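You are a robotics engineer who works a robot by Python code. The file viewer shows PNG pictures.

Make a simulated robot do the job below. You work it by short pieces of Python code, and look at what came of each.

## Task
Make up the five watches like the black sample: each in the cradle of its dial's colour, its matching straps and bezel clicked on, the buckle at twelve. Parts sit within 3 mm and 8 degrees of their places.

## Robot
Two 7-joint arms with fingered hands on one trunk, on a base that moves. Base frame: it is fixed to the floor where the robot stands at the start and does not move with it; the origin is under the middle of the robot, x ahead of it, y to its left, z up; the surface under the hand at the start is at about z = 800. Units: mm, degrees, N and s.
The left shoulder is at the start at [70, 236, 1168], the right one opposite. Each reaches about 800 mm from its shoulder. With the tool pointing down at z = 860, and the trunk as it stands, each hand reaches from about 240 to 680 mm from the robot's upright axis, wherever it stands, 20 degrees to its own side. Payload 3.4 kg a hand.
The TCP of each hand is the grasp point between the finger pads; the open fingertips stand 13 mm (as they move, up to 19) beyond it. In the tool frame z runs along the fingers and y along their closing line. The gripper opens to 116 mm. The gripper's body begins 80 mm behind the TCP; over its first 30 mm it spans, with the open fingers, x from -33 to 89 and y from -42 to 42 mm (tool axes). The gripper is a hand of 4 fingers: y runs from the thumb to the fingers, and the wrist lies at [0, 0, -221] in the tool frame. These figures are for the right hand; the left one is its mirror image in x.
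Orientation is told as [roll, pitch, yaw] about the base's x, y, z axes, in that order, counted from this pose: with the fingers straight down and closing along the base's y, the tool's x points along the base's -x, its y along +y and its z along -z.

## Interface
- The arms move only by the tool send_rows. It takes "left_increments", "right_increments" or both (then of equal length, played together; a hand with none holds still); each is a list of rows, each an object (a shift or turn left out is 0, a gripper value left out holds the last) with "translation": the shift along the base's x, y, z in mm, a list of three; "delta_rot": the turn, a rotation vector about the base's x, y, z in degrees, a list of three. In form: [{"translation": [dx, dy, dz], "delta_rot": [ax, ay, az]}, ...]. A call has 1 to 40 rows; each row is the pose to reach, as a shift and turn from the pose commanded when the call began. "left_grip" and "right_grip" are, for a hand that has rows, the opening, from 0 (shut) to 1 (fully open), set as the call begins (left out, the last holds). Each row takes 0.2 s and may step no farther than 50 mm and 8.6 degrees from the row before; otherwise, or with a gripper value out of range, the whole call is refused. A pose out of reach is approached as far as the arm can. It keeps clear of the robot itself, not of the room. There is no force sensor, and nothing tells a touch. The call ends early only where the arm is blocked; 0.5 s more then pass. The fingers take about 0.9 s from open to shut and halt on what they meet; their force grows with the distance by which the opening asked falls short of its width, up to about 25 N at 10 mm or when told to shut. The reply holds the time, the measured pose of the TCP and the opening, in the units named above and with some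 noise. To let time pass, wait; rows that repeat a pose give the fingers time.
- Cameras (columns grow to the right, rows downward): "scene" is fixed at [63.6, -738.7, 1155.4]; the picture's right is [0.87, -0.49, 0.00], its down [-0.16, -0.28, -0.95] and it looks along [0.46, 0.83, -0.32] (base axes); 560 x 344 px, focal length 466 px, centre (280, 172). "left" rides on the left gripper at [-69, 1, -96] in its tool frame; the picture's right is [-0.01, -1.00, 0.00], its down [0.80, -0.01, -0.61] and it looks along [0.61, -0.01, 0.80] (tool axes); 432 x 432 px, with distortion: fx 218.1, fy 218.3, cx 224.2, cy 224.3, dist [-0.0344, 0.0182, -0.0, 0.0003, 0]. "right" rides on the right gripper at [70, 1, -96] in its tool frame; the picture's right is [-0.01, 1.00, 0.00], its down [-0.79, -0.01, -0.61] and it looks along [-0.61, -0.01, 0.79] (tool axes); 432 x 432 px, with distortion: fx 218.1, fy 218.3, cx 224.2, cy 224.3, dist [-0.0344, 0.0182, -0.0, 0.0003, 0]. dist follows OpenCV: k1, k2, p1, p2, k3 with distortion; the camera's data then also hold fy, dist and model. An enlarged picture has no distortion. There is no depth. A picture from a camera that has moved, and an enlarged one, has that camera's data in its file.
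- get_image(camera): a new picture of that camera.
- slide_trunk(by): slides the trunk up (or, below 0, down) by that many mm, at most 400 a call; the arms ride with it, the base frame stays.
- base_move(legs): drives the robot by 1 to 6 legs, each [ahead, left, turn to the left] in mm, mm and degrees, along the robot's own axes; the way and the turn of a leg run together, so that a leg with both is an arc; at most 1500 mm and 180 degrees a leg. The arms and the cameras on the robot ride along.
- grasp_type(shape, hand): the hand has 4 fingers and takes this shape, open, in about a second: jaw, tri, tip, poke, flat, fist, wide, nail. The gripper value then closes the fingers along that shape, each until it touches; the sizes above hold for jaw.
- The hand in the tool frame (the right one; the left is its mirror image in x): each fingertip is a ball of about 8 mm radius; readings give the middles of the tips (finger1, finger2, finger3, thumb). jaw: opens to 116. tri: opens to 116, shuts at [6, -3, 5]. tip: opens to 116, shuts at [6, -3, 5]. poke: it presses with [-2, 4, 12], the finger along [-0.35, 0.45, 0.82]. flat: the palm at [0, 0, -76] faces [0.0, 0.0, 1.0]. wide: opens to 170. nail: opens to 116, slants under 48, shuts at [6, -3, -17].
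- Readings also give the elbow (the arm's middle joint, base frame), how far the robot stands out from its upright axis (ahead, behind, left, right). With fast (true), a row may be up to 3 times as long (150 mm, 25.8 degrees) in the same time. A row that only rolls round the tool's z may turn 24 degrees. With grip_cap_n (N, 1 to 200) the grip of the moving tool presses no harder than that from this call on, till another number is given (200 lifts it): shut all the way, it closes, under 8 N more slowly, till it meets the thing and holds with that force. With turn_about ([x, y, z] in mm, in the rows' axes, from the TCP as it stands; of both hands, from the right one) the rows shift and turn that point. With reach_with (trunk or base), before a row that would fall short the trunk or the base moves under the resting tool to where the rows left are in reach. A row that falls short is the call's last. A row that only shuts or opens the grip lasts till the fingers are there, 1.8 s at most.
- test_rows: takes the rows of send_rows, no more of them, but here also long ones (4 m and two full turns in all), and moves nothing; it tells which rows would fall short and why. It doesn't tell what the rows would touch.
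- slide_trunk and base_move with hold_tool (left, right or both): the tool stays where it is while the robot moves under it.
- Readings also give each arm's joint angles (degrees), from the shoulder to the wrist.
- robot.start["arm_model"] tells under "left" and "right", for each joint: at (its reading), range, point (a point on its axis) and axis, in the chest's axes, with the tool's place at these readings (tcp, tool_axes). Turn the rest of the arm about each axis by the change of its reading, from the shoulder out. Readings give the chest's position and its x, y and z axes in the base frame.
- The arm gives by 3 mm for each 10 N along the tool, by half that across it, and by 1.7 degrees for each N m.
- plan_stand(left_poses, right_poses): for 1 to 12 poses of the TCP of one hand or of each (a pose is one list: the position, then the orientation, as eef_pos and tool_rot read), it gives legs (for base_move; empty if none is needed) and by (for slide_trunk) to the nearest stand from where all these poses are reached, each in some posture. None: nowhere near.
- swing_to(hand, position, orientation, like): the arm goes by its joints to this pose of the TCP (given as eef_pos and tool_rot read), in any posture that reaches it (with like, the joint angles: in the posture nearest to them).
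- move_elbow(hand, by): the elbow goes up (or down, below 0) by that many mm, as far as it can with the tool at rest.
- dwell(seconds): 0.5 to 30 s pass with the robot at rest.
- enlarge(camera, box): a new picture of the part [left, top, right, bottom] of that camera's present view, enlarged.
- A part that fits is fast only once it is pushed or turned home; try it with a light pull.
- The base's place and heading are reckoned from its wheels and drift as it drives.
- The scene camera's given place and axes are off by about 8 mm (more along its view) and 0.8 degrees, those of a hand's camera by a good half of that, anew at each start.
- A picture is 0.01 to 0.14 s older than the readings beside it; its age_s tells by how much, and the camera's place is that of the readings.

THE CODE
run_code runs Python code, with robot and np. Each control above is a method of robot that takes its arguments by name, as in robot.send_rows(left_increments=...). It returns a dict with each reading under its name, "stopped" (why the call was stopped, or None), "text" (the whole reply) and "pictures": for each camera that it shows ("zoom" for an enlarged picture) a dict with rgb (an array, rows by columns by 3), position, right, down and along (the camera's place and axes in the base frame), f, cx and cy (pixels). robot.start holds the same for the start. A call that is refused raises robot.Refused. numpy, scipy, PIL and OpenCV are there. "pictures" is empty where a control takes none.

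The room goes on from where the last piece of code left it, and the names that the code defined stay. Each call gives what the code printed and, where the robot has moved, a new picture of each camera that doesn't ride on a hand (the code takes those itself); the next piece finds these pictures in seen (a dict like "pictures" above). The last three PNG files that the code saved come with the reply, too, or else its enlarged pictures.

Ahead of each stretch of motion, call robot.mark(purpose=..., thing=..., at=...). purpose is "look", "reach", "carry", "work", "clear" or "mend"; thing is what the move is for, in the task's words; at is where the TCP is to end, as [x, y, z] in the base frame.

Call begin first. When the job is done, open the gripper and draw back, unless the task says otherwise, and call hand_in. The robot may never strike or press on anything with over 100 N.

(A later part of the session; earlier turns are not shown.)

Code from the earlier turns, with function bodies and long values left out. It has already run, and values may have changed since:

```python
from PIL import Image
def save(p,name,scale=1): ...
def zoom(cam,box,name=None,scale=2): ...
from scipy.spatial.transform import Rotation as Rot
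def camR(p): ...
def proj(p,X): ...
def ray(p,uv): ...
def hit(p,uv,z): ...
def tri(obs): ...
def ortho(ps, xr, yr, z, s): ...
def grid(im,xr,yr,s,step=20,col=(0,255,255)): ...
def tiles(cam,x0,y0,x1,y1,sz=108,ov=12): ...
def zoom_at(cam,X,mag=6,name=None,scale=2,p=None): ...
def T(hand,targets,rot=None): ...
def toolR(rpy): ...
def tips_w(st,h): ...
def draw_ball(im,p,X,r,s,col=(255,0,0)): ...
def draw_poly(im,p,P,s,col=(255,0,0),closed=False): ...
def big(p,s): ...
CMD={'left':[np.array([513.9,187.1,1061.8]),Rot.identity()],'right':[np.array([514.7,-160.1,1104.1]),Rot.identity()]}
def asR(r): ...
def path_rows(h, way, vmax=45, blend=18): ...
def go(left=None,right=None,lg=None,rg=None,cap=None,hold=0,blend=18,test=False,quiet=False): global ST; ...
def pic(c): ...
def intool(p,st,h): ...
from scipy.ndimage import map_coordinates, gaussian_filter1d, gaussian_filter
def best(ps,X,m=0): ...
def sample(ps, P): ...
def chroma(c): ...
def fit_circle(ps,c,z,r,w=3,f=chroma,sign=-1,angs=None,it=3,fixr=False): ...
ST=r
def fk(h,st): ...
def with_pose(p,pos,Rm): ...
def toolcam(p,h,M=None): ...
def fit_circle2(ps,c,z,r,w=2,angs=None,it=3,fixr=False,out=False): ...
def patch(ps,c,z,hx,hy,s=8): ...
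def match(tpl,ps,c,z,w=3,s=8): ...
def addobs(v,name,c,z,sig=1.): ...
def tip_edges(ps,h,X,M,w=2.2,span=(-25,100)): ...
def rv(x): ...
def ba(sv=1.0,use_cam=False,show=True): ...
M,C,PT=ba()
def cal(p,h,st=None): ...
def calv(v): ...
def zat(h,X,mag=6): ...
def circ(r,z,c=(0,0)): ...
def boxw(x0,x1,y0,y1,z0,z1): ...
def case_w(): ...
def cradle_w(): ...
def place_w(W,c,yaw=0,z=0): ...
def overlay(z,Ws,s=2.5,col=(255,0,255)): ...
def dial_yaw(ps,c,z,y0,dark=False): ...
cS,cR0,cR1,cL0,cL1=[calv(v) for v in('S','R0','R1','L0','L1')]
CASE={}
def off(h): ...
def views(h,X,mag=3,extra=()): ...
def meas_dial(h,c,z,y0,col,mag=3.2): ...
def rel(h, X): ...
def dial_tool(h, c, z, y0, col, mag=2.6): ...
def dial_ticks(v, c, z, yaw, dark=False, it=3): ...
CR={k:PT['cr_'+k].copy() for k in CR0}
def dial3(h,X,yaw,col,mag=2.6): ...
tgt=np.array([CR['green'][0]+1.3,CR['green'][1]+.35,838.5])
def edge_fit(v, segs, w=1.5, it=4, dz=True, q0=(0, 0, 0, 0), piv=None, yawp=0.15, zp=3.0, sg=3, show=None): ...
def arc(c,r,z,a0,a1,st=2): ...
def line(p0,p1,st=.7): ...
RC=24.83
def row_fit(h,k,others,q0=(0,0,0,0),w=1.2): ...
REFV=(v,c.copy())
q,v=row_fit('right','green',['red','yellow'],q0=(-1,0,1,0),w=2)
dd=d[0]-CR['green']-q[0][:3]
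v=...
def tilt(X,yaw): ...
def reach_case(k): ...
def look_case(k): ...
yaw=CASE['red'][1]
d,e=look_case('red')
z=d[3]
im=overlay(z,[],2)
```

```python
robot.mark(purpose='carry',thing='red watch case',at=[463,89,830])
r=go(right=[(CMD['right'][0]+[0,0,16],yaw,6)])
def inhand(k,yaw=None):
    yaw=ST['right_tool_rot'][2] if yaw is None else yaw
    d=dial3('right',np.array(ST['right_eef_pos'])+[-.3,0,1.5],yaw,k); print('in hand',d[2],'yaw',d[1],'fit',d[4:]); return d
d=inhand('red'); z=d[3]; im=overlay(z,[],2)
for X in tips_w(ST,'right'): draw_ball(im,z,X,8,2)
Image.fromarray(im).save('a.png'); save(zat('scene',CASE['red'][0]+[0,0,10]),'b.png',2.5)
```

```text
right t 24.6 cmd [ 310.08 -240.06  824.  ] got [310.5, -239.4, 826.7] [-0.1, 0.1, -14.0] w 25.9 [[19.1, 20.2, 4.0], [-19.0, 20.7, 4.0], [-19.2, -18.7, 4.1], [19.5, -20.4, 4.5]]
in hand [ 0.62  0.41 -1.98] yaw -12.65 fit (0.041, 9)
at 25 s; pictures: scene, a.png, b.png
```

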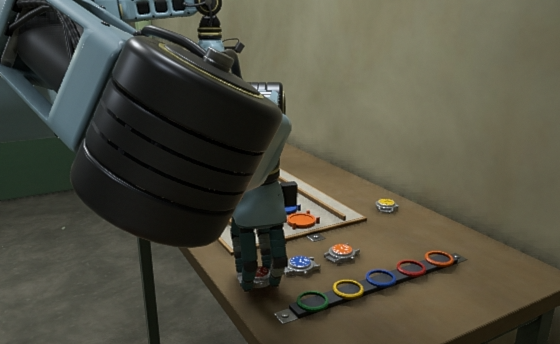

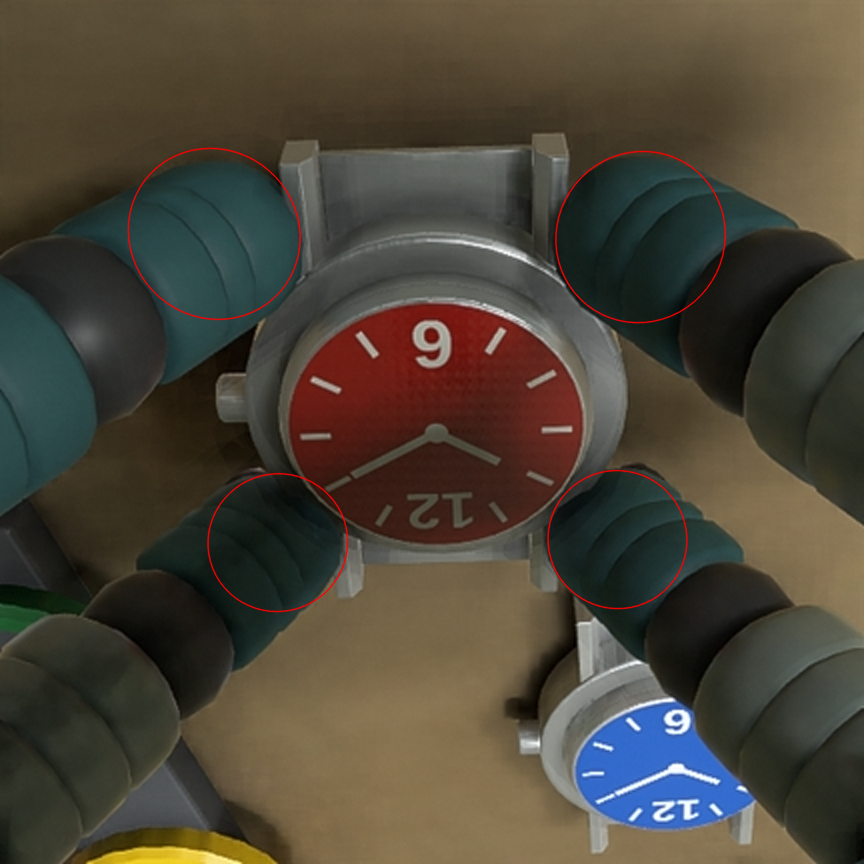

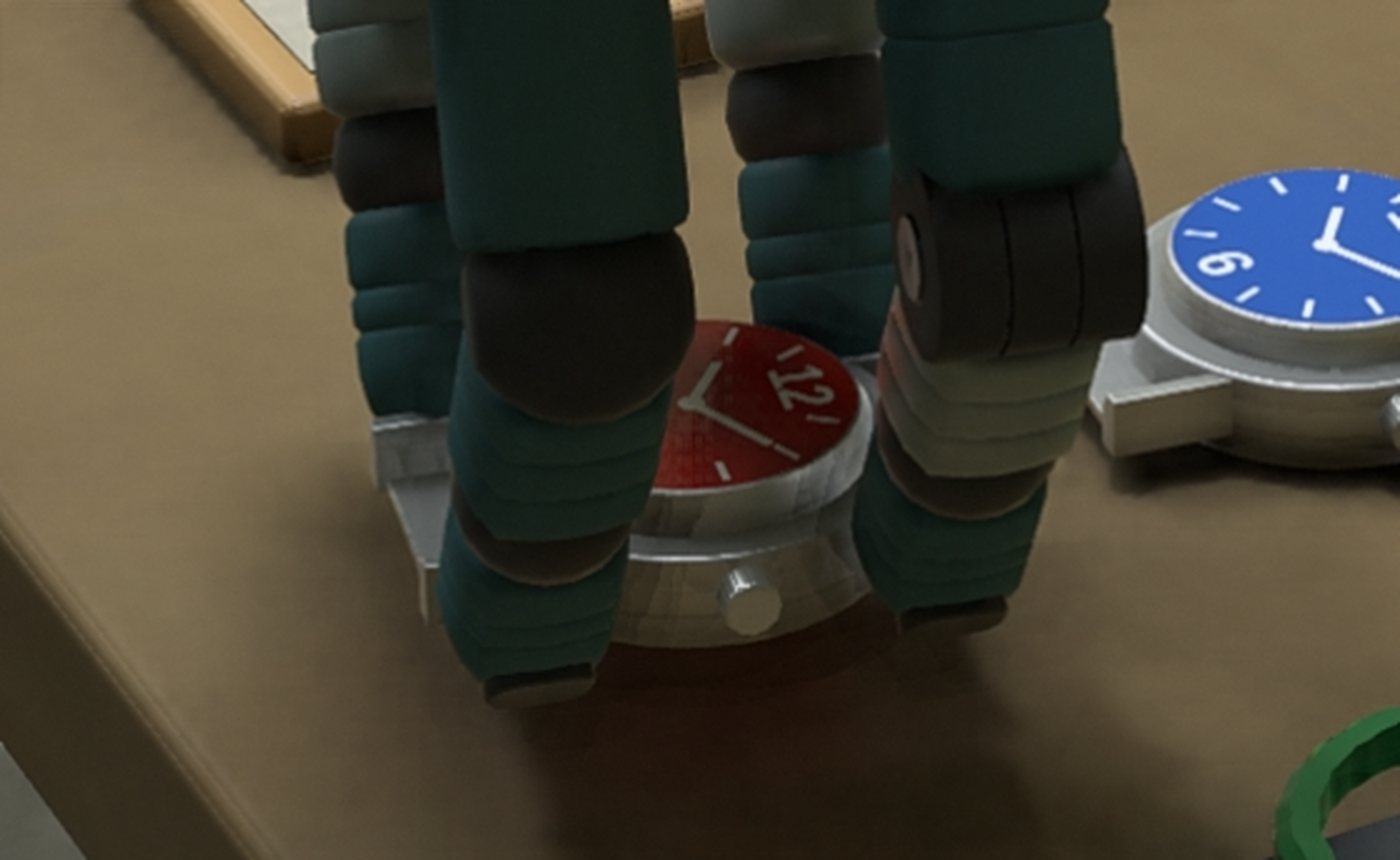

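```python
NB={'green':['red','yellow'],'red':['yellow','blue'],'yellow':['blue','orange'],'blue':['orange'],'orange':[]}
def carry_case(k,d,dz=0):
    p=CMD['right'][0]; yw=CMD['right'][1].as_euler('xyz',degrees=True)[2]-d[1]
    t=np.array([CR[k][0]+d[2][0]-.4,CR[k][1]-d[2][1]-.4,836.5+dz]); u=(t-p)*[1,1,0]; u/=np.linalg.norm(u)
    go(right=[([*(p+u*10)[:2],862],None),([*(t-u*8)[:2],862],yw),(t,yw,20)])
    return yw
def look_seat(k,held=True):
    d=inhand(k) if held else dial3('right',CR[k]+[0,0,12.4],0,k)
    q,v=row_fit('right',k,NB[k],q0=(-.7,0,1.3,0),w=2.2); dd=d[0]-CR[k]-q[0][:3]; print('row',q,'case-cradle',dd,'yaw',d[1]-q[0][3])
    Image.fromarray(np.hstack([overlay(z,[circ(RC,816.75+q[0][2],CR[j]+q[0][:3]) for j in CR]+[circ(20.42,816.75+q[0][2],CR[j]+q[0][:3]) for j in CR],1.6) for z in v[1::-1]])).save('a.png')
    return dd,d,q,v
yw=carry_case('red',d)
dd,d,q,v=look_seat('red'); REFV2=(v,CR['red']+q[0][:3])
```

```text
right t 28.2 cmd [462.72  88.02 836.5 ] got [460.6, 87.3, 837.0] [0.1, 0.0, -1.5] w 25.6 [[19.1, 20.2, 4.0], [-19.1, 19.1, 4.6], [-19.2, -18.7, 4.1], [19.5, -20.4, 4.5]]
in hand [ 0.55  0.08 -1.61] yaw -1.12 fit (0.052, 9)
row (array([-1.01, -0.33,  1.42,  0.04]), 0.086, 230, 400) case-cradle [-1.44 -1.12 20.44] yaw -1.1617812299046177
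at 28 s; pictures: scene, a.png
```

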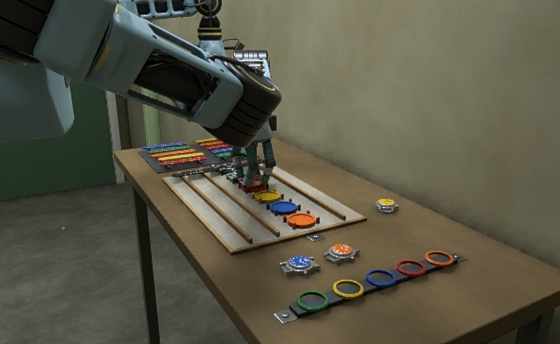

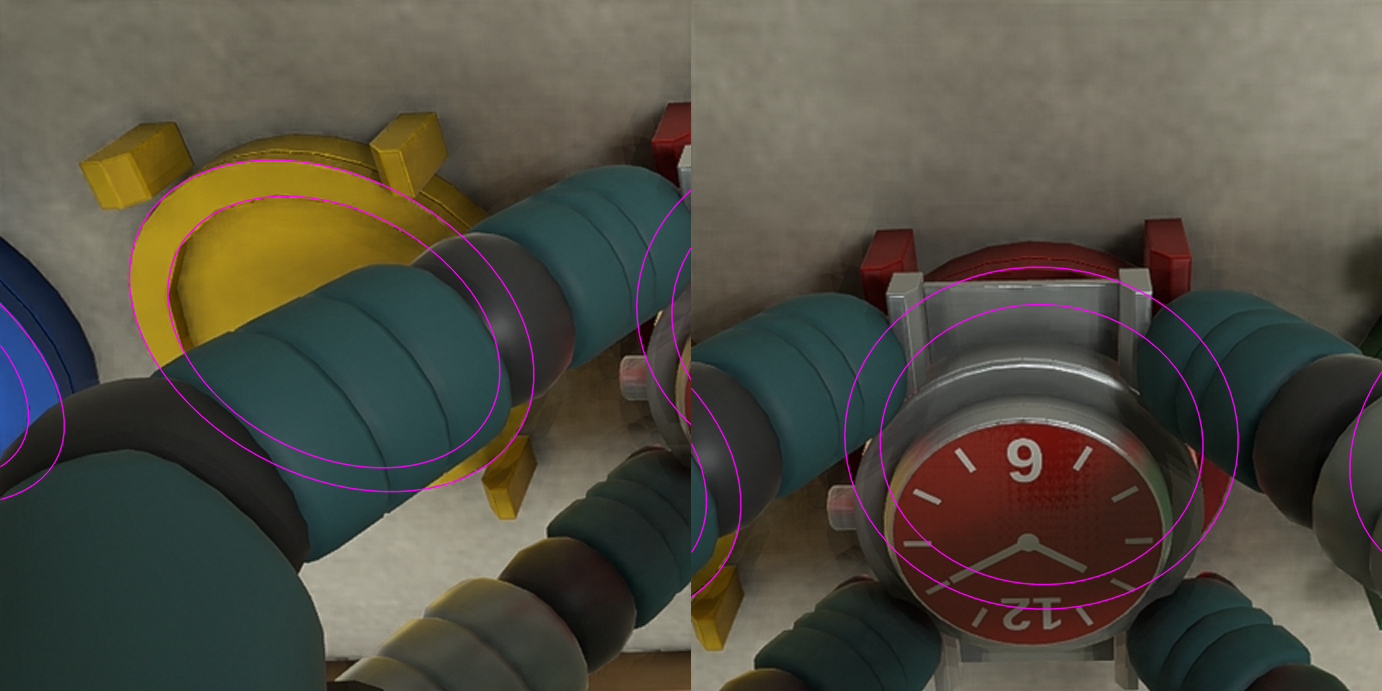

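```python
def yawof(h): return CMD[h][1].as_euler('xyz',degrees=True)[2]
yw=yawof('right')-(d[1]-q[0][3])
r=go(right=[(CMD['right'][0]+[-dd[0],-dd[1],-1.5],yw,4),(CMD['right'][0]+[-dd[0],-dd[1],-4.8],yw,3)],blend=.5)
dd,d,q,v=look_seat('red'); save(zat('scene',CR['red']+[0,0,8]),'b.png',2)
```

```text
right t 29.0 cmd [464.16  89.14 831.7 ] got [463.5, 89.4, 833.2] [-0.1, 0.1, -0.5] w 25.6 [[19.1, 20.2, 4.0], [-19.1, 19.1, 4.6], [-19.2, -18.7, 4.1], [19.5, -20.4, 4.5]]
in hand [ 0.57  0.07 -1.62] yaw -0.11 fit (0.042, 9)
row (array([-0.37,  0.32,  1.15,  0.74]), 0.079, 198, 400) case-cradle [ 0.8   0.32 16.92] yaw -0.8464285182699348
at 29 s; pictures: scene, a.png, b.png
```

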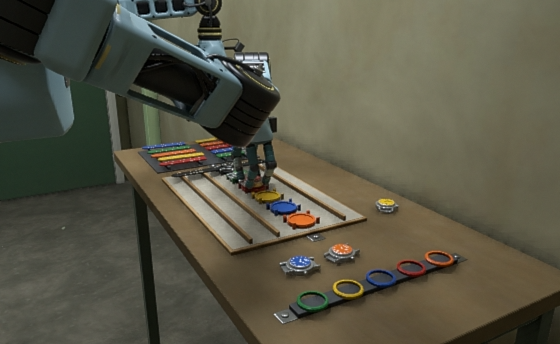

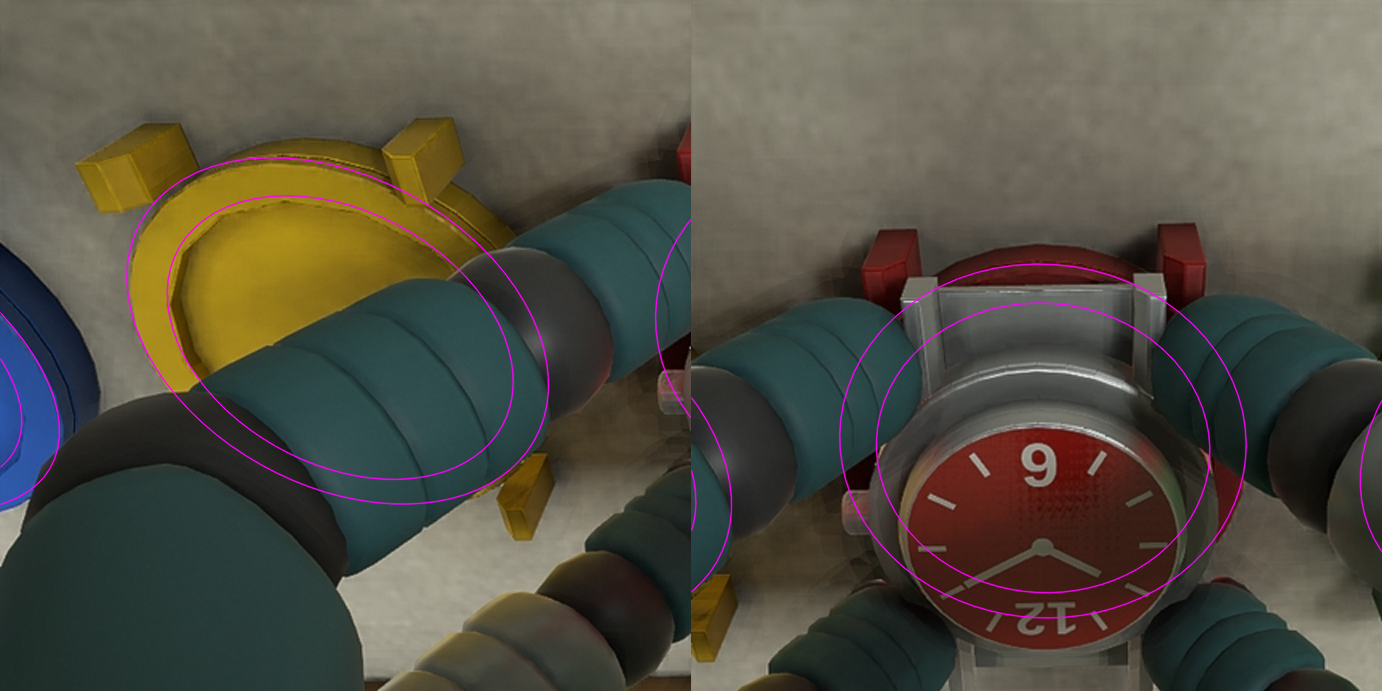

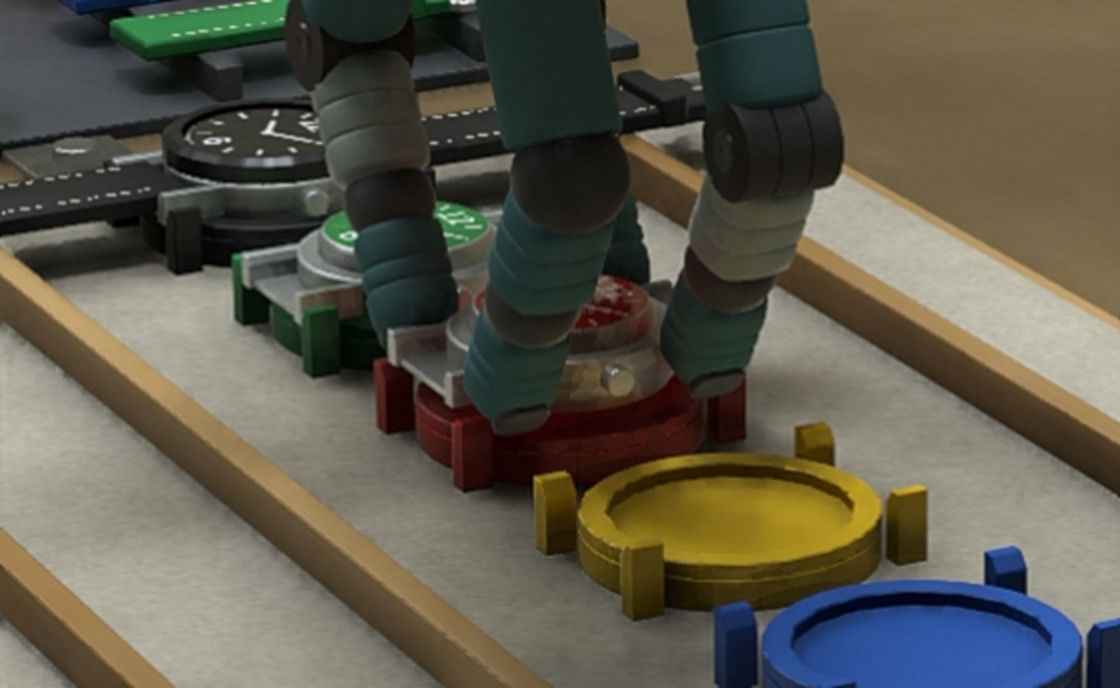

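```python
def coarse(v,segs,q0,rx=2.5,ry=2.5,rz=1.5,cap=None):
    P0=np.vstack([s[0] for s in segs])[::2];N=np.vstack([s[1] for s in segs])[::2]; o=v[0]['position']
    lo=P0.min(0)-10;hi=P0.max(0)+10; s=6; zc=np.median(P0[:,2])+q0[2]
    xs=np.arange(lo[0],hi[0],1/s);ys=np.arange(lo[1],hi[1],1/s); X,Y=np.meshgrid(xs,ys,indexing='ij')
    I=np.log(sample(v,np.stack([X,Y,np.full_like(X,zc)],-1))+15); bad=np.isnan(I).any(-1); I=np.nan_to_num(I,nan=4.)
    gx=gaussian_filter(I,(1,1,0),order=(1,0,0));gy=gaussian_filter(I,(1,1,0),order=(0,1,0)); bad=gaussian_filter(bad*1.,2)>.01; gx[bad]=0;gy[bad]=0
    G=np.stack(np.meshgrid(np.arange(-rx,rx+.01,.2),np.arange(-ry,ry+.01,.2),np.arange(-rz,rz+.01,.25),indexing='ij'),-1).reshape(-1,3)+np.array(q0[:3])
    P=P0[None]+G[:,None]; Pp=o+(P-o)*((zc-o[2])/(P[...,2]-o[2]))[...,None]
    i=np.clip(np.round((Pp[...,0]-lo[0])*s).astype(int),0,len(xs)-1);j=np.clip(np.round((Pp[...,1]-lo[1])*s).astype(int),0,len(ys)-1)
    g=np.linalg.norm(gx[i,j]*N[None,:,0,None]+gy[i,j]*N[None,:,1,None],axis=-1); sc=np.sqrt(np.minimum(g,cap or .12)).mean(1)
    return np.array([*G[sc.argmax()],0.])
def row_segs(k,others):
    segs=[]
    for j in others:
        s=CR[j][1]<CR[k][1]; near=abs(CR[j][1]-CR[k][1])<70
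        segs.append(arc(CR[j],RC,816.75,150,285,1) if s else arc(CR[j],RC,816.75,75,210,1))
        segs.append(arc(CR[j],20.42,816.75,150,285,1) if s else arc(CR[j],20.42,816.75,75,210,1))
    return segs
def row_fit(h,k,others,q0=(0,0,0,0),w=None):
    v=views(h,CR[k]+[-15,0,0],3,[CR[j] for j in others]); segs=row_segs(k,others)
    q=coarse(v,segs,q0); return edge_fit(v,segs,piv=CR[k],q0=q,w=.5,yawp=.02),v
dd,d,q,v=look_seat('red'); REFV3=(v,CR['red']+q[0][:3])
```

```text
in hand [ 0.58  0.07 -1.64] yaw -0.11 fit (0.042, 9)
row (array([0.05, 1.09, 1.99, 0.  ]), 0.082, 269, 540) case-cradle [ 0.37 -0.45 16.1 ] yaw -0.11087783614324351
at 29 s; pictures: a.png
```

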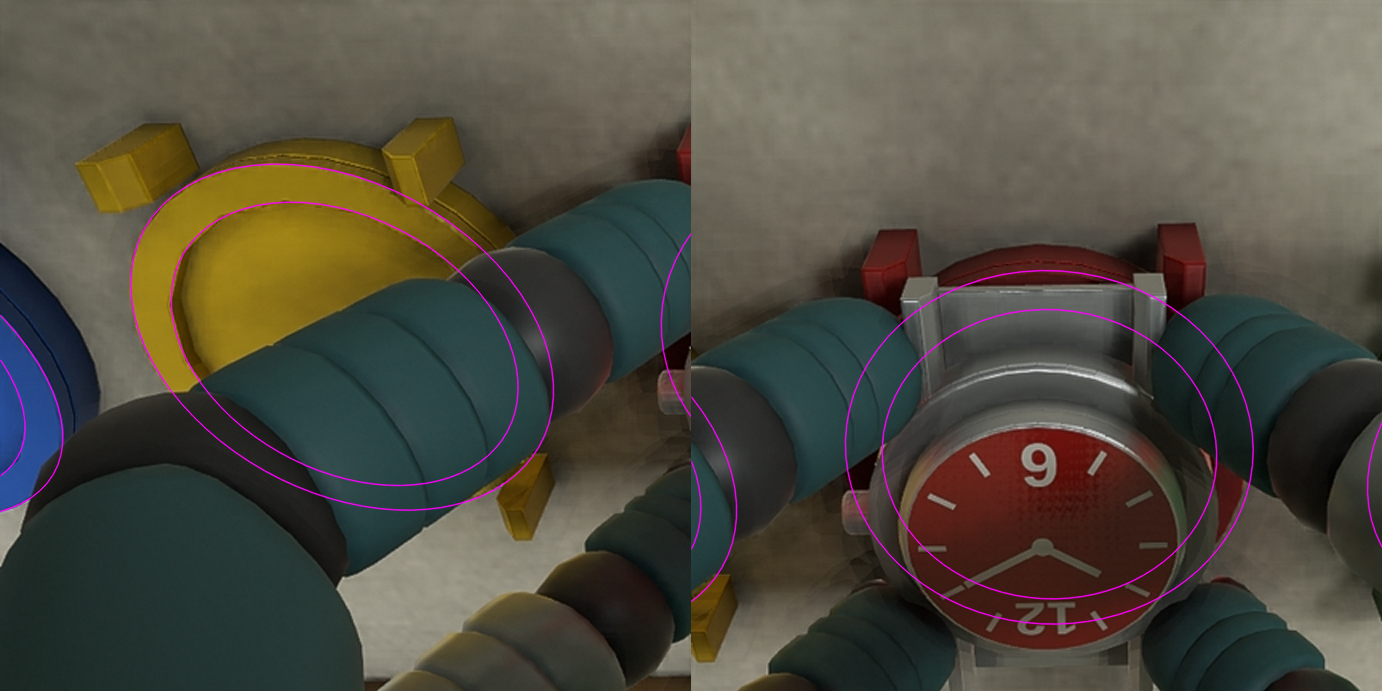

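```python
def rows_call(h,seq,grip=None,cap=None):
    # seq: absolute (pos,yaw or Rot) per row
    global ST
    seq=[(np.array(p,float),asR(q) if q is not None else CMD[h][1]) for p,q in seq]
    kw={h+'_increments':[{'translation':np.round(p-CMD[h][0],3).tolist(),'delta_rot':np.round(np.degrees((q*CMD[h][1].inv()).as_rotvec()),3).tolist()} for p,q in seq]}
    if grip is not None: kw[h+'_grip']=float(grip)
    if cap is not None: kw['grip_cap_n']=cap
    res=robot.send_rows(**kw); ST=res; CMD[h]=[seq[-1][0].copy(),seq[-1][1]]
    print(h,'t',res['t'],'cmd',CMD[h][0],'got',res[h+'_eef_pos'],res[h+'_tool_rot'],'w',res[h+'_width'],res[h+'_fingertips'])
    if res['stopped']: print(res['text']); raise RuntimeError('stopped')
    return res
def release_case(k,dx=(0,0)):
    p=CMD['right'][0]+[dx[0],dx[1],0]
    robot.mark(purpose='clear',thing=k+' watch case',at=(p+[0,0,26]).tolist())
    rows_call('right',[(p,None),(p,None),(p+[0,0,5],None),(p+[0,0,16],None),(p+[0,0,26],None)],grip=40/116)
    dd,d,q,v=look_seat(k,False); save(zat('scene',CR[k]+[0,0,8]),'b.png',2); return dd,d,q,v
SEAT={}
SEAT['red']=release_case('red')
```

```text
right t 31.2 cmd [464.16  89.14 857.7 ] got [464.4, 88.1, 859.9] [0.0, 0.1, -0.5] w 40.4 [[19.2, 28.2, 4.6], [-18.9, 27.7, 4.0], [-19.2, -28.0, 4.8], [19.9, -28.1, 4.1]]
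row (array([-0.86, -0.4 ,  1.65,  0.05]), 0.117, 420, 540) case-cradle [-0.36 -0.18 11.28] yaw -0.5398995099503998
at 31 s; pictures: scene, a.png, b.png
```

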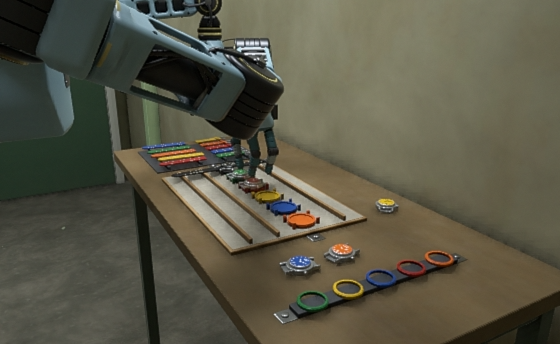

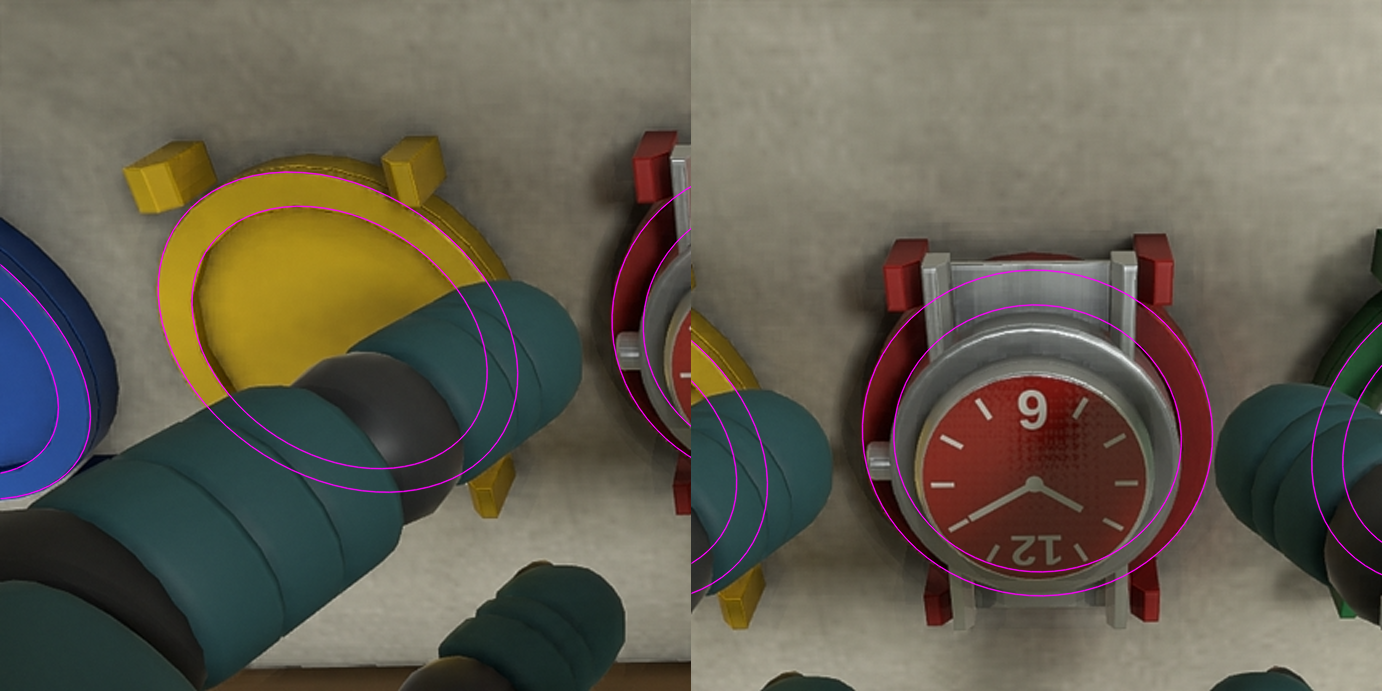

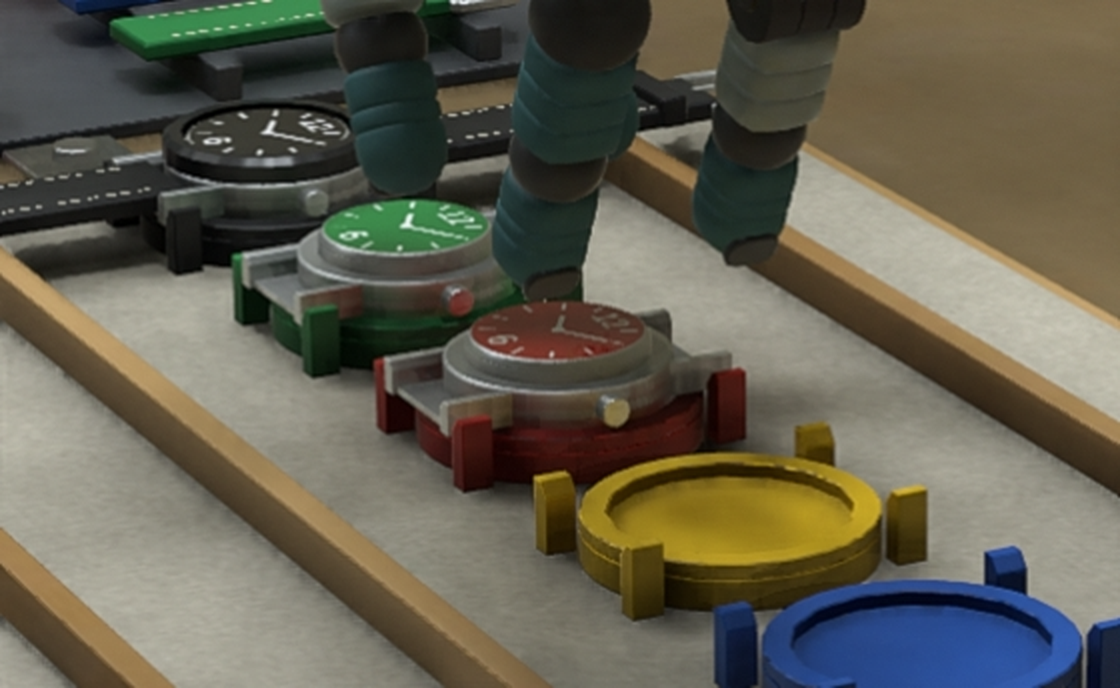

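```python
X,yaw=CASE['yellow']
r=go(right=[([X[0],X[1],866],yaw),([X[0],X[1],808],yaw)],test=True)
if 'every row' in r['text']:
    d,e=reach_case('yellow'); save(d[3],'a.png',2)
```

```text
10 right hand would fall short: row 8, 9, 10 (row 8: the arm is stretched; short by 32.0 mm and 5.0 degrees; no clear posture reaches the last pose from here; it does with the base 100.0 mm ahead and 0.0 to the left; it does with the tool turned by [22.0, -20.0, 0.0] degrees about the base axes; with reach_with the robot looks for a place from which the rows are in reach)
right fingertips at the last pose, as now bent (base frame): [[616.0, -105.0, 806.0], [642.0, -77.0, 806.0], [683.0, -115.0, 805.0], [658.0, -143.0, 806.0]]
at 31 s; pictures: scene
```

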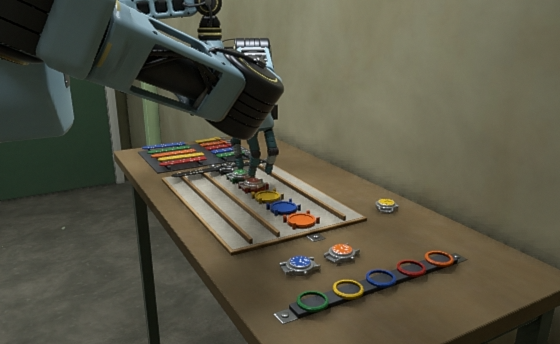

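```python
rp=[[650.7,-109.7,808,0,0,47.3],[650.7,-109.7,860,0,0,47.3],[462,25,830,0,0,0],[462,153,830,0,0,0],[386,-224,808,0,0,-9],[350,-312,812,0,0,0],[575,-312,812,0,0,0]]
lp=[[520,488,818,0,0,0],[400,488,818,0,0,0],[530,-103,825,0,0,0],[400,-103,825,0,0,0],[400,153,825,0,0,0]]
print(robot.plan_stand(right_poses=rp[:3])['text'])
print(robot.plan_stand(left_poses=lp,right_poses=rp)['text'])
print(robot.plan_stand(left_poses=lp)['text'])
for x in (600,610,620,630):
    r=go(right=[([x,-109.7,866],47.3),([x,-109.7,808],47.3)],test=True)
p=cal(pic('left'),'left'); save(p,'a.png',2)
z=zoom('left',[130,240,350,400],'b.png'); print(ST['stands out'],ST['chest position'])
print(hit(p,(224,271),799.7))
```

```text
legs: [[150.0, 75.0, 0.0]]
by: 0.0
legs: [[225.0, 0.0, 0.0]]
by: 100.0
legs: [[225.0, -75.0, 0.0]]
by: 100.0
10 every row is in reach
right fingertips at the last pose, as now bent (base frame): [[566.0, -105.0, 806.0], [591.0, -77.0, 806.0], [633.0, -115.0, 805.0], [607.0, -143.0, 806.0]]
10 every row is in reach
right fingertips at the last pose, as now bent (base frame): [[576.0, -105.0, 806.0], [601.0, -77.0, 806.0], [643.0, -115.0, 805.0], [617.0, -143.0, 806.0]]
10 every row is in reach
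right fingertips at the last pose, as now bent (base frame): [[586.0, -105.0, 806.0], [611.0, -77.0, 806.0], [653.0, -115.0, 805.0], [627.0, -143.0, 806.0]]
10 right hand would fall short: row 9, 10 (row 9: the arm is stretched; short by 23.0 mm and 0.0 degrees; the last pose is in reach with the trunk moved by -50.0 mm; with reach_with the robot looks for a place from which the rows are in reach)
right fingertips at the last pose, as now bent (base frame): [[596.0, -105.0, 806.0], [621.0, -77.0, 806.0], [663.0, -115.0, 805.0], [637.0, -143.0, 806.0]]
[593.0, 263.0, 542.0, 292.0] [3.7, 2.7, 1167.7]
[263.29 392.71 799.7 ]
at 31 s; pictures: scene, a.png, b.png
```

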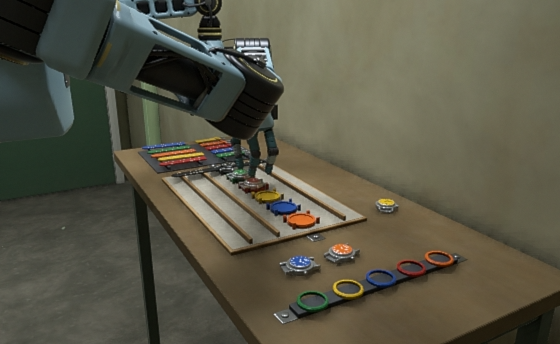

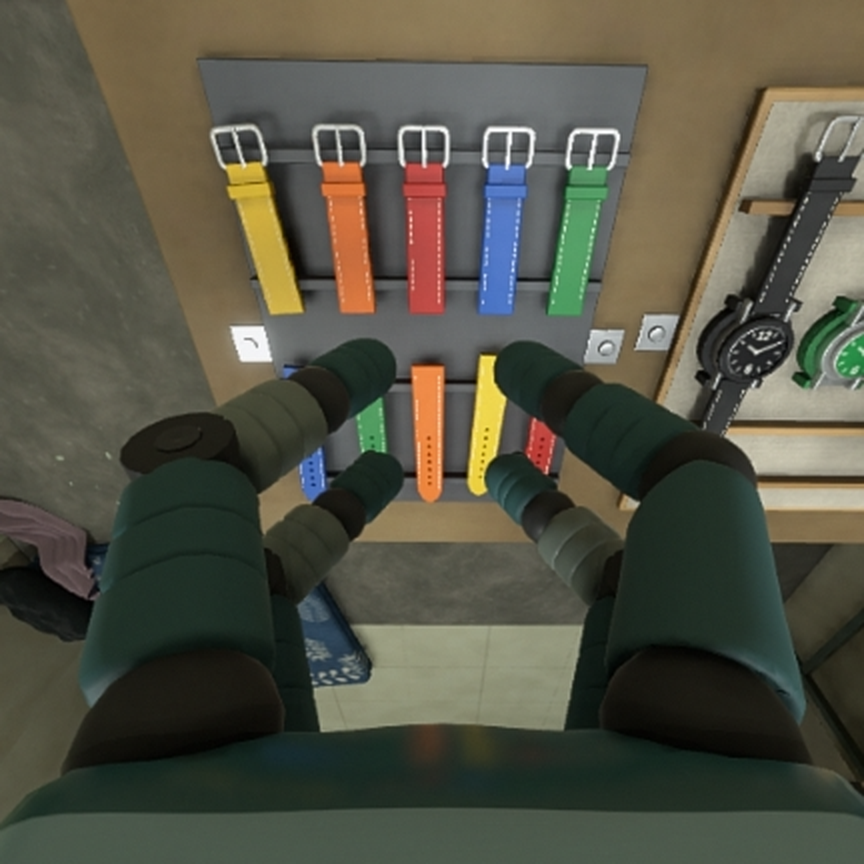

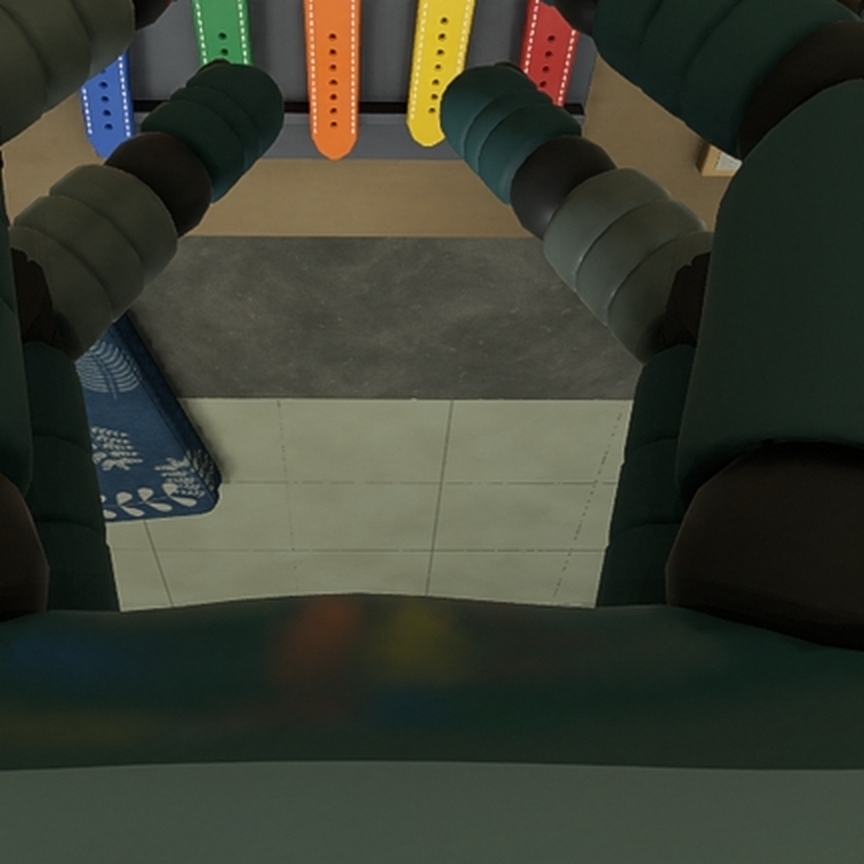

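```python
robot.mark(purpose='reach',thing='yellow watch case',at=[650.7,-109.7,812])
b0=np.array(ST['robot x, y, heading']); e0={h:np.array(ST[h+'_eef_pos']) for h in CMD}
r=robot.base_move(legs=[[60,0,0]]); ST=r; print(r['text'])
b1=np.array(r['robot x, y, heading']); Rz=rv([0,0,b1[2]-b0[2]])
for h in CMD:
    CMD[h]=[Rz@(CMD[h][0]-[b0[0],b0[1],0])+[b1[0],b1[1],0],Rot.from_matrix(Rz)*CMD[h][1]]; print(h,CMD[h][0],np.array(r[h+'_eef_pos'])-e0[h])
save(pic('right'),'a.png',2)
p=cal(pic('left'),'left'); v=[cal(z,'left') for z in tiles('left',100,60,340,280,sz=120)]
for k,c in {'st_b_green':0,'st_b_orange':0,'st_bk_green':0,'st_bk_orange':0}.items():
    t=patch(cL1[1:],PT[k],816.76,8,8.5).min(-1); m=match(t,v,PT[k],816.76,w=5); print(k,m[0]-PT[k][:2],m[1])
```

```text
t: 32.9
left_eef_pos: [555.7, 395.6, 961.8]
left_tool_rot: [0.0, 0.1, 0.0]
left_width: 24.4
left_shape: jaw
left_fingertips: [[-18.8, 20.1, 4.9], [19.4, 20.5, 4.9], [19.0, -19.1, 5.0], [-18.6, -19.5, 3.8]]
left_joint angles: [82.2, 67.1, -77.1, 88.9, -93.2, 95.6, -68.7]
left_elbow: [262.8, 476.5, 1154.8]
right_eef_pos: [525.1, 87.4, 859.6]
right_tool_rot: [-0.1, 0.0, -0.5]
right_width: 40.4
right_shape: tri
right_fingertips: [[19.2, 28.2, 4.6], [-18.9, 27.7, 4.0], [-19.2, -28.0, 4.8], [19.9, -28.1, 4.1]]
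right_joint angles: [63.2, -6.3, -70.2, 66.4, -123.8, 98.0, 156.0]
right_elbow: [377.5, -181.4, 1058.7]
trunk travel left (down, up): [-675.0, 265.0]
robot x, y, heading: [61.4, -1.9, 0.1]
stands out: [592.0, 263.0, 542.0, 292.0]
chest position: [63.2, 2.4, 1167.7]
chest axes: [[1.0, -0.0004, -0.0021], [0.0004, 1.0, -0.0017], [0.0021, 0.0017, 1.0]]
left [562.31 394.37 960.  ] [58.1 -0.7  1.4]
right [527.    88.45 857.7 ] [60.7 -0.7 -0.3]
st_b_green [-3.36  0.92] 0.24
st_b_orange [ 5.01 -5.75] 0.16
st_bk_green [-2.14 -0.86] 0.93
st_bk_orange [-2.16 -0.72] 0.81
at 33 s; pictures: scene, a.png
```

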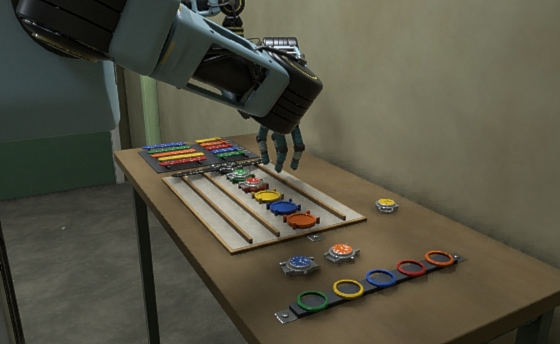

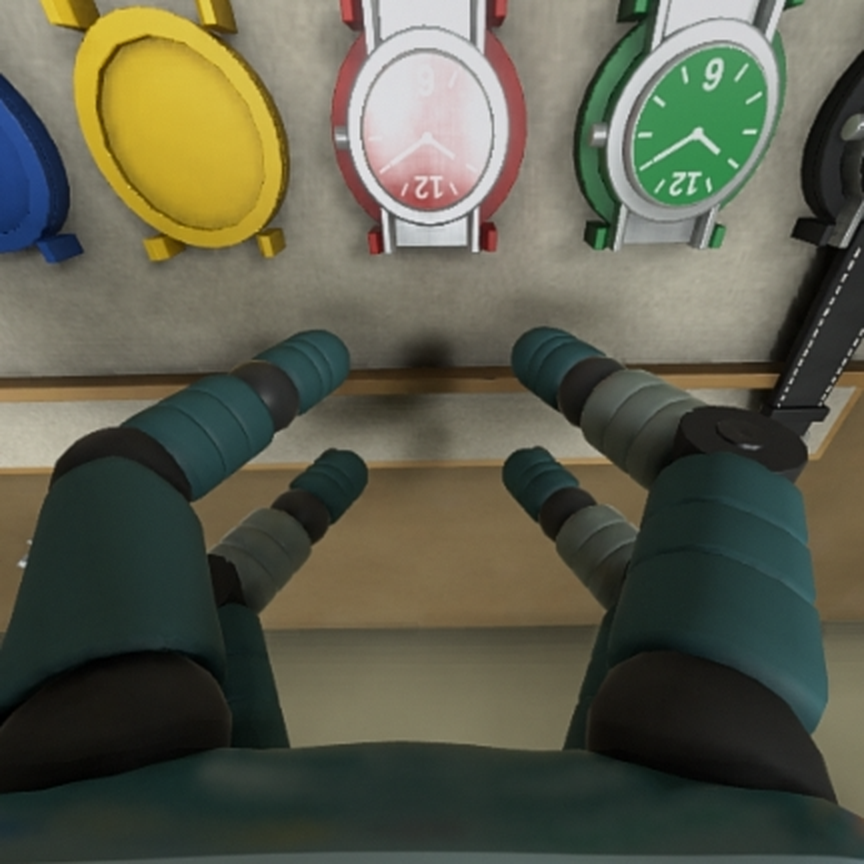

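```python
v=views('right',CR['yellow'],2.2); segs=[arc(CR['yellow'],RC,816.75,0,360),arc(CR['yellow'],20.42,816.75,0,360)]
q=edge_fit(v,segs,piv=CR['yellow'],q0=coarse(v,segs,(0,0,1.3),3.5,3.5),w=.5,yawp=.02); print(q)
dg=dial3('right',CR['green']+[0,0,12.4],0.5,'green'); print(dg[0]-CR['green']-q[0][:3],dg[1])
CMD['right']=[np.array(ST['right_eef_pos'])-q[0][:3],asR(-.5)]; CMD['left']=[np.array([557.85,396.4,961.8]),asR(0)]; print(CMD['right'][0])
X,yaw=CASE['yellow']
r=go(right=[([X[0],X[1],866],yaw),([X[0],X[1],808],yaw)],test=True)
if 'every row' in r['text']:
    d,e=reach_case('yellow'); save(d[3],'a.png',2)
```

```text
(array([-0.36, -0.73,  0.92, -0.  ]), 0.083, 360, 360)
[-0.1  -0.21 10.62] 0.52
[525.46  88.13 858.68]
10 every row is in reach
right fingertips at the last pose, as now bent (base frame): [[617.0, -105.0, 805.0], [643.0, -77.0, 805.0], [684.0, -115.0, 804.0], [658.0, -143.0, 805.0]]
right t 35.9 cmd [ 651.16 -109.66  817.5 ] got [652.2, -108.6, 817.9] [0.1, 0.5, 47.4] w 43.9 [[18.9, 28.7, 4.2], [-18.8, 30.4, 4.1], [-18.9, -29.3, 5.4], [19.0, -30.1, 4.3]]
dial [ 650.51 -109.9   816.23] yaw 47.48 rel [-1.69 -1.3  -1.67] tool [2.09 0.37 1.68] (0.011, 9)
at 36 s; pictures: scene, a.png
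```

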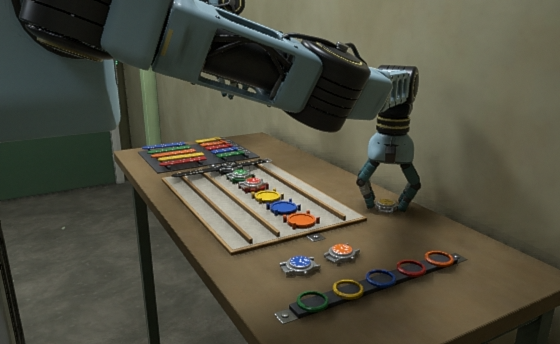

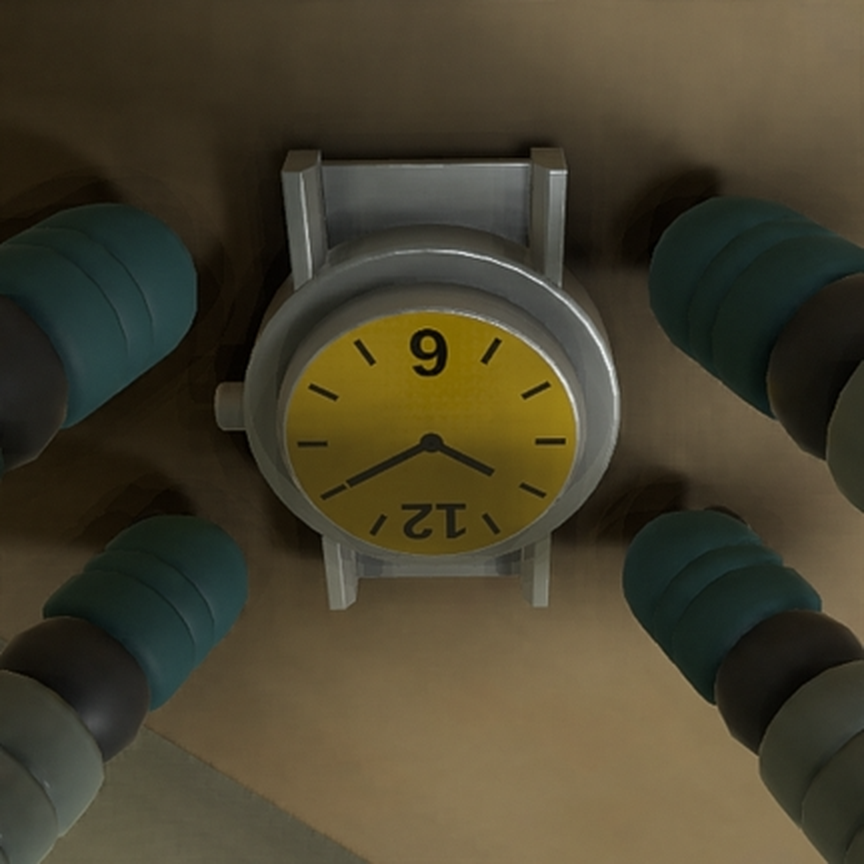

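```python
def grasp_case(k,d,e):
    yaw=yawof('right')+d[1]-ST['right_tool_rot'][2]; p=CMD['right'][0]; c=np.array([e[0],e[1],0])+rv([0,0,yaw])@[.3,0,0]; dz=e[2]-1.75-1.9
    rows_call('right',[(p+c+[0,0,dz*.35],yaw),(p+c+[0,0,dz],yaw)],grip=35/116)
    d,e=look_case(k)
    assert d[2][2]<-1.0 and abs(d[2][0])<1.8,'not down or off centre'
    go(right=[],rg=23/116,cap=4)
    d,e=look_case(k)
    robot.mark(purpose='carry',thing=k+' watch case',at=[CR[k][0],CR[k][1],831])
    go(right=[(CMD['right'][0]+[0,0,16],None,8)])
    d=inhand(k); save(d[3],'a.png',2); return d
d=grasp_case('yellow',d,e)
```

```text
right t 36.8 cmd [ 649.67 -110.74  812.18] got [649.8, -110.6, 813.4] [0.0, 0.3, 47.4] w 33.5 [[19.8, 23.8, 3.9], [-18.7, 23.5, 3.8], [-19.0, -24.2, 3.9], [18.2, -24.6, 3.6]]
dial [ 649.77 -110.65  814.89] yaw 47.22 rel [-0.03 -0.05  1.49] tool [ 0.07 -0.   -1.49] (0.024, 9)
right t 37.6 cmd [ 649.67 -110.74  812.18] got [650.1, -110.8, 813.1] [0.0, 0.3, 47.4] w 26.8 [[19.2, 18.6, 3.8], [-18.7, 18.9, 3.8], [-19.0, -20.1, 3.3], [19.5, -19.9, 3.9]]
dial [ 650.05 -111.35  815.1 ] yaw 47.88 rel [-0.05 -0.55  2.  ] tool [ 0.45 -0.33 -2.  ] (0.017, 9)
right t 38.7 cmd [ 649.67 -110.74  828.18] got [650.3, -111.9, 828.3] [0.0, 0.3, 47.4] w 26.3 [[19.2, 18.6, 3.8], [-18.7, 18.9, 3.8], [-19.0, -20.1, 3.3], [19.5, -19.9, 3.9]]
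in hand [ 0.68 -0.12 -1.94] yaw 47.64 fit (0.036, 9)
at 39 s; pictures: scene, a.png
```

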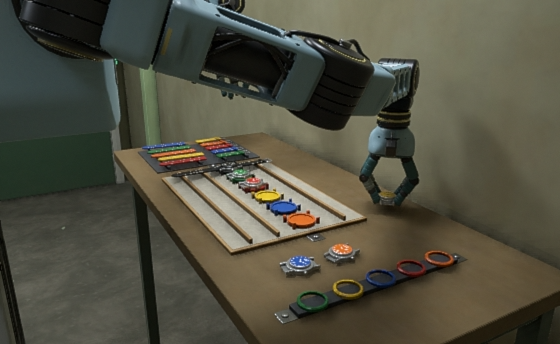

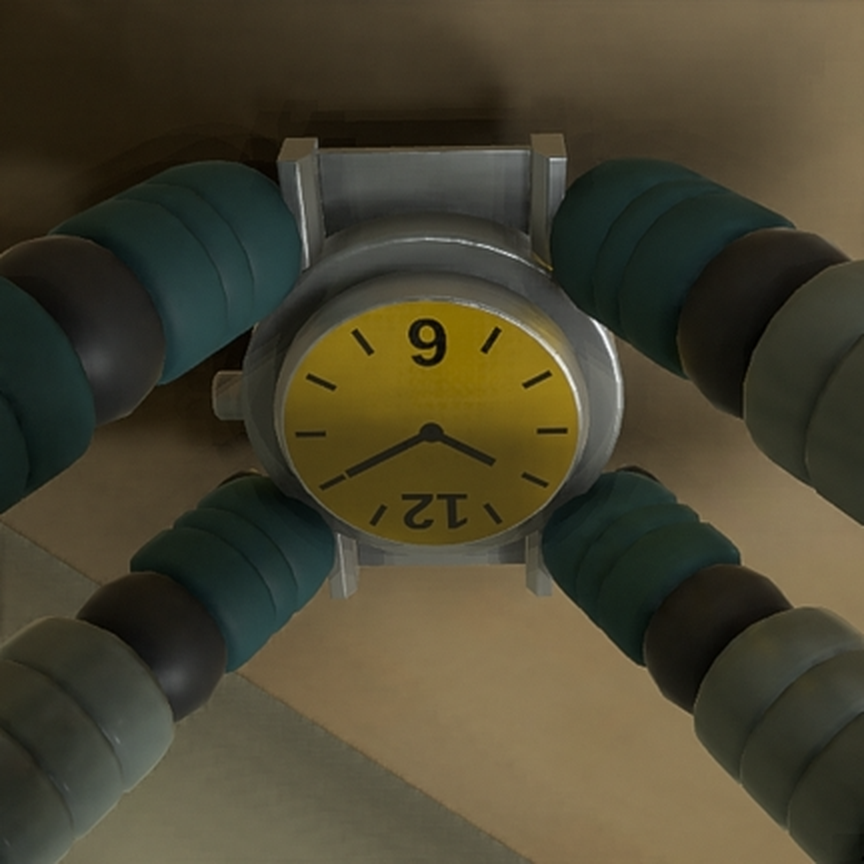

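```python
def vline(x,y,z0,z1,n=12): return (np.stack([np.full(n,x),np.full(n,y),np.linspace(z0,z1,n)],1),np.tile([0,1.,0],(n,1)))
def edge_off(v,seg,w=1.):
    P,N=seg; ts=np.arange(-w,w+.01,.03); S=P[:,None]+ts[None,:,None]*N[:,None]
    g=np.linalg.norm(gaussian_filter1d(np.log(sample(v,S)+15),3,axis=1,order=1),axis=-1); return round(float(ts[np.nanmean(g,0).argmax()]),2)
for v,c in (REFV,REFV2):
    dz=c[2]-816.75; out=[]
    for sy in(1,-1):
        out+=[edge_off(v,vline(c[0]-27.2,c[1]+sy*17.5,810+dz,819+dz))*sy,edge_off(v,vline(c[0]-27.2,c[1]+sy*14,810+dz,817+dz))*sy,edge_off(v,line([c[0]-27.2,c[1]+17*sy-(0 if sy<0 else 0),809+dz],[c[0]-27.2,c[1]+14.5*sy,809+dz],.2))*sy]
    out.append(edge_off(v,arc(c,RC,809+dz,160,200))); print(out)
v,c=SEAT['red'][3],CR['red']+SEAT['red'][2][0][:3]; dz=c[2]-816.75
print([[edge_off(v,vline(c[0]-27.2,c[1]+sy*17.5,810+dz,819+dz))*sy,edge_off(v,vline(c[0]-27.2,c[1]+sy*14,810+dz,817+dz))*sy,edge_off(v,line([c[0]-27.2,c[1]+17*sy,809+dz],[c[0]-27.2,c[1]+14.5*sy,809+dz],.2))*sy] for sy in(1,-1)])
yw=carry_case('yellow',d)
dd,d,q,v=look_seat('yellow')
```

```text
[-0.34, -0.85, 0.29, 0.7, -0.2, 0.31, 0.05]
[-0.1, -0.79, 0.14, 0.64, -0.32, 0.19, 0.14]
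[[0.14, -0.58, 0.26], [0.31, -0.5, 0.31]]
right t 41.3 cmd [462.83  24.57 836.5 ] got [462.5, 23.1, 837.8] [0.0, 0.3, -0.3] w 26.3 [[19.2, 18.6, 3.8], [-18.7, 18.9, 3.8], [-19.0, -20.1, 3.3], [19.5, -19.9, 3.9]]
in hand [ 0.6  -0.06 -1.67] yaw -0.16 fit (0.052, 9)
row (array([-0.77,  0.2 ,  2.03, -0.2 ]), 0.08, 290, 540) case-cradle [ 0.11 -2.01 20.69] yaw 0.04391906888620534
at 41 s; pictures: scene, a.png
```

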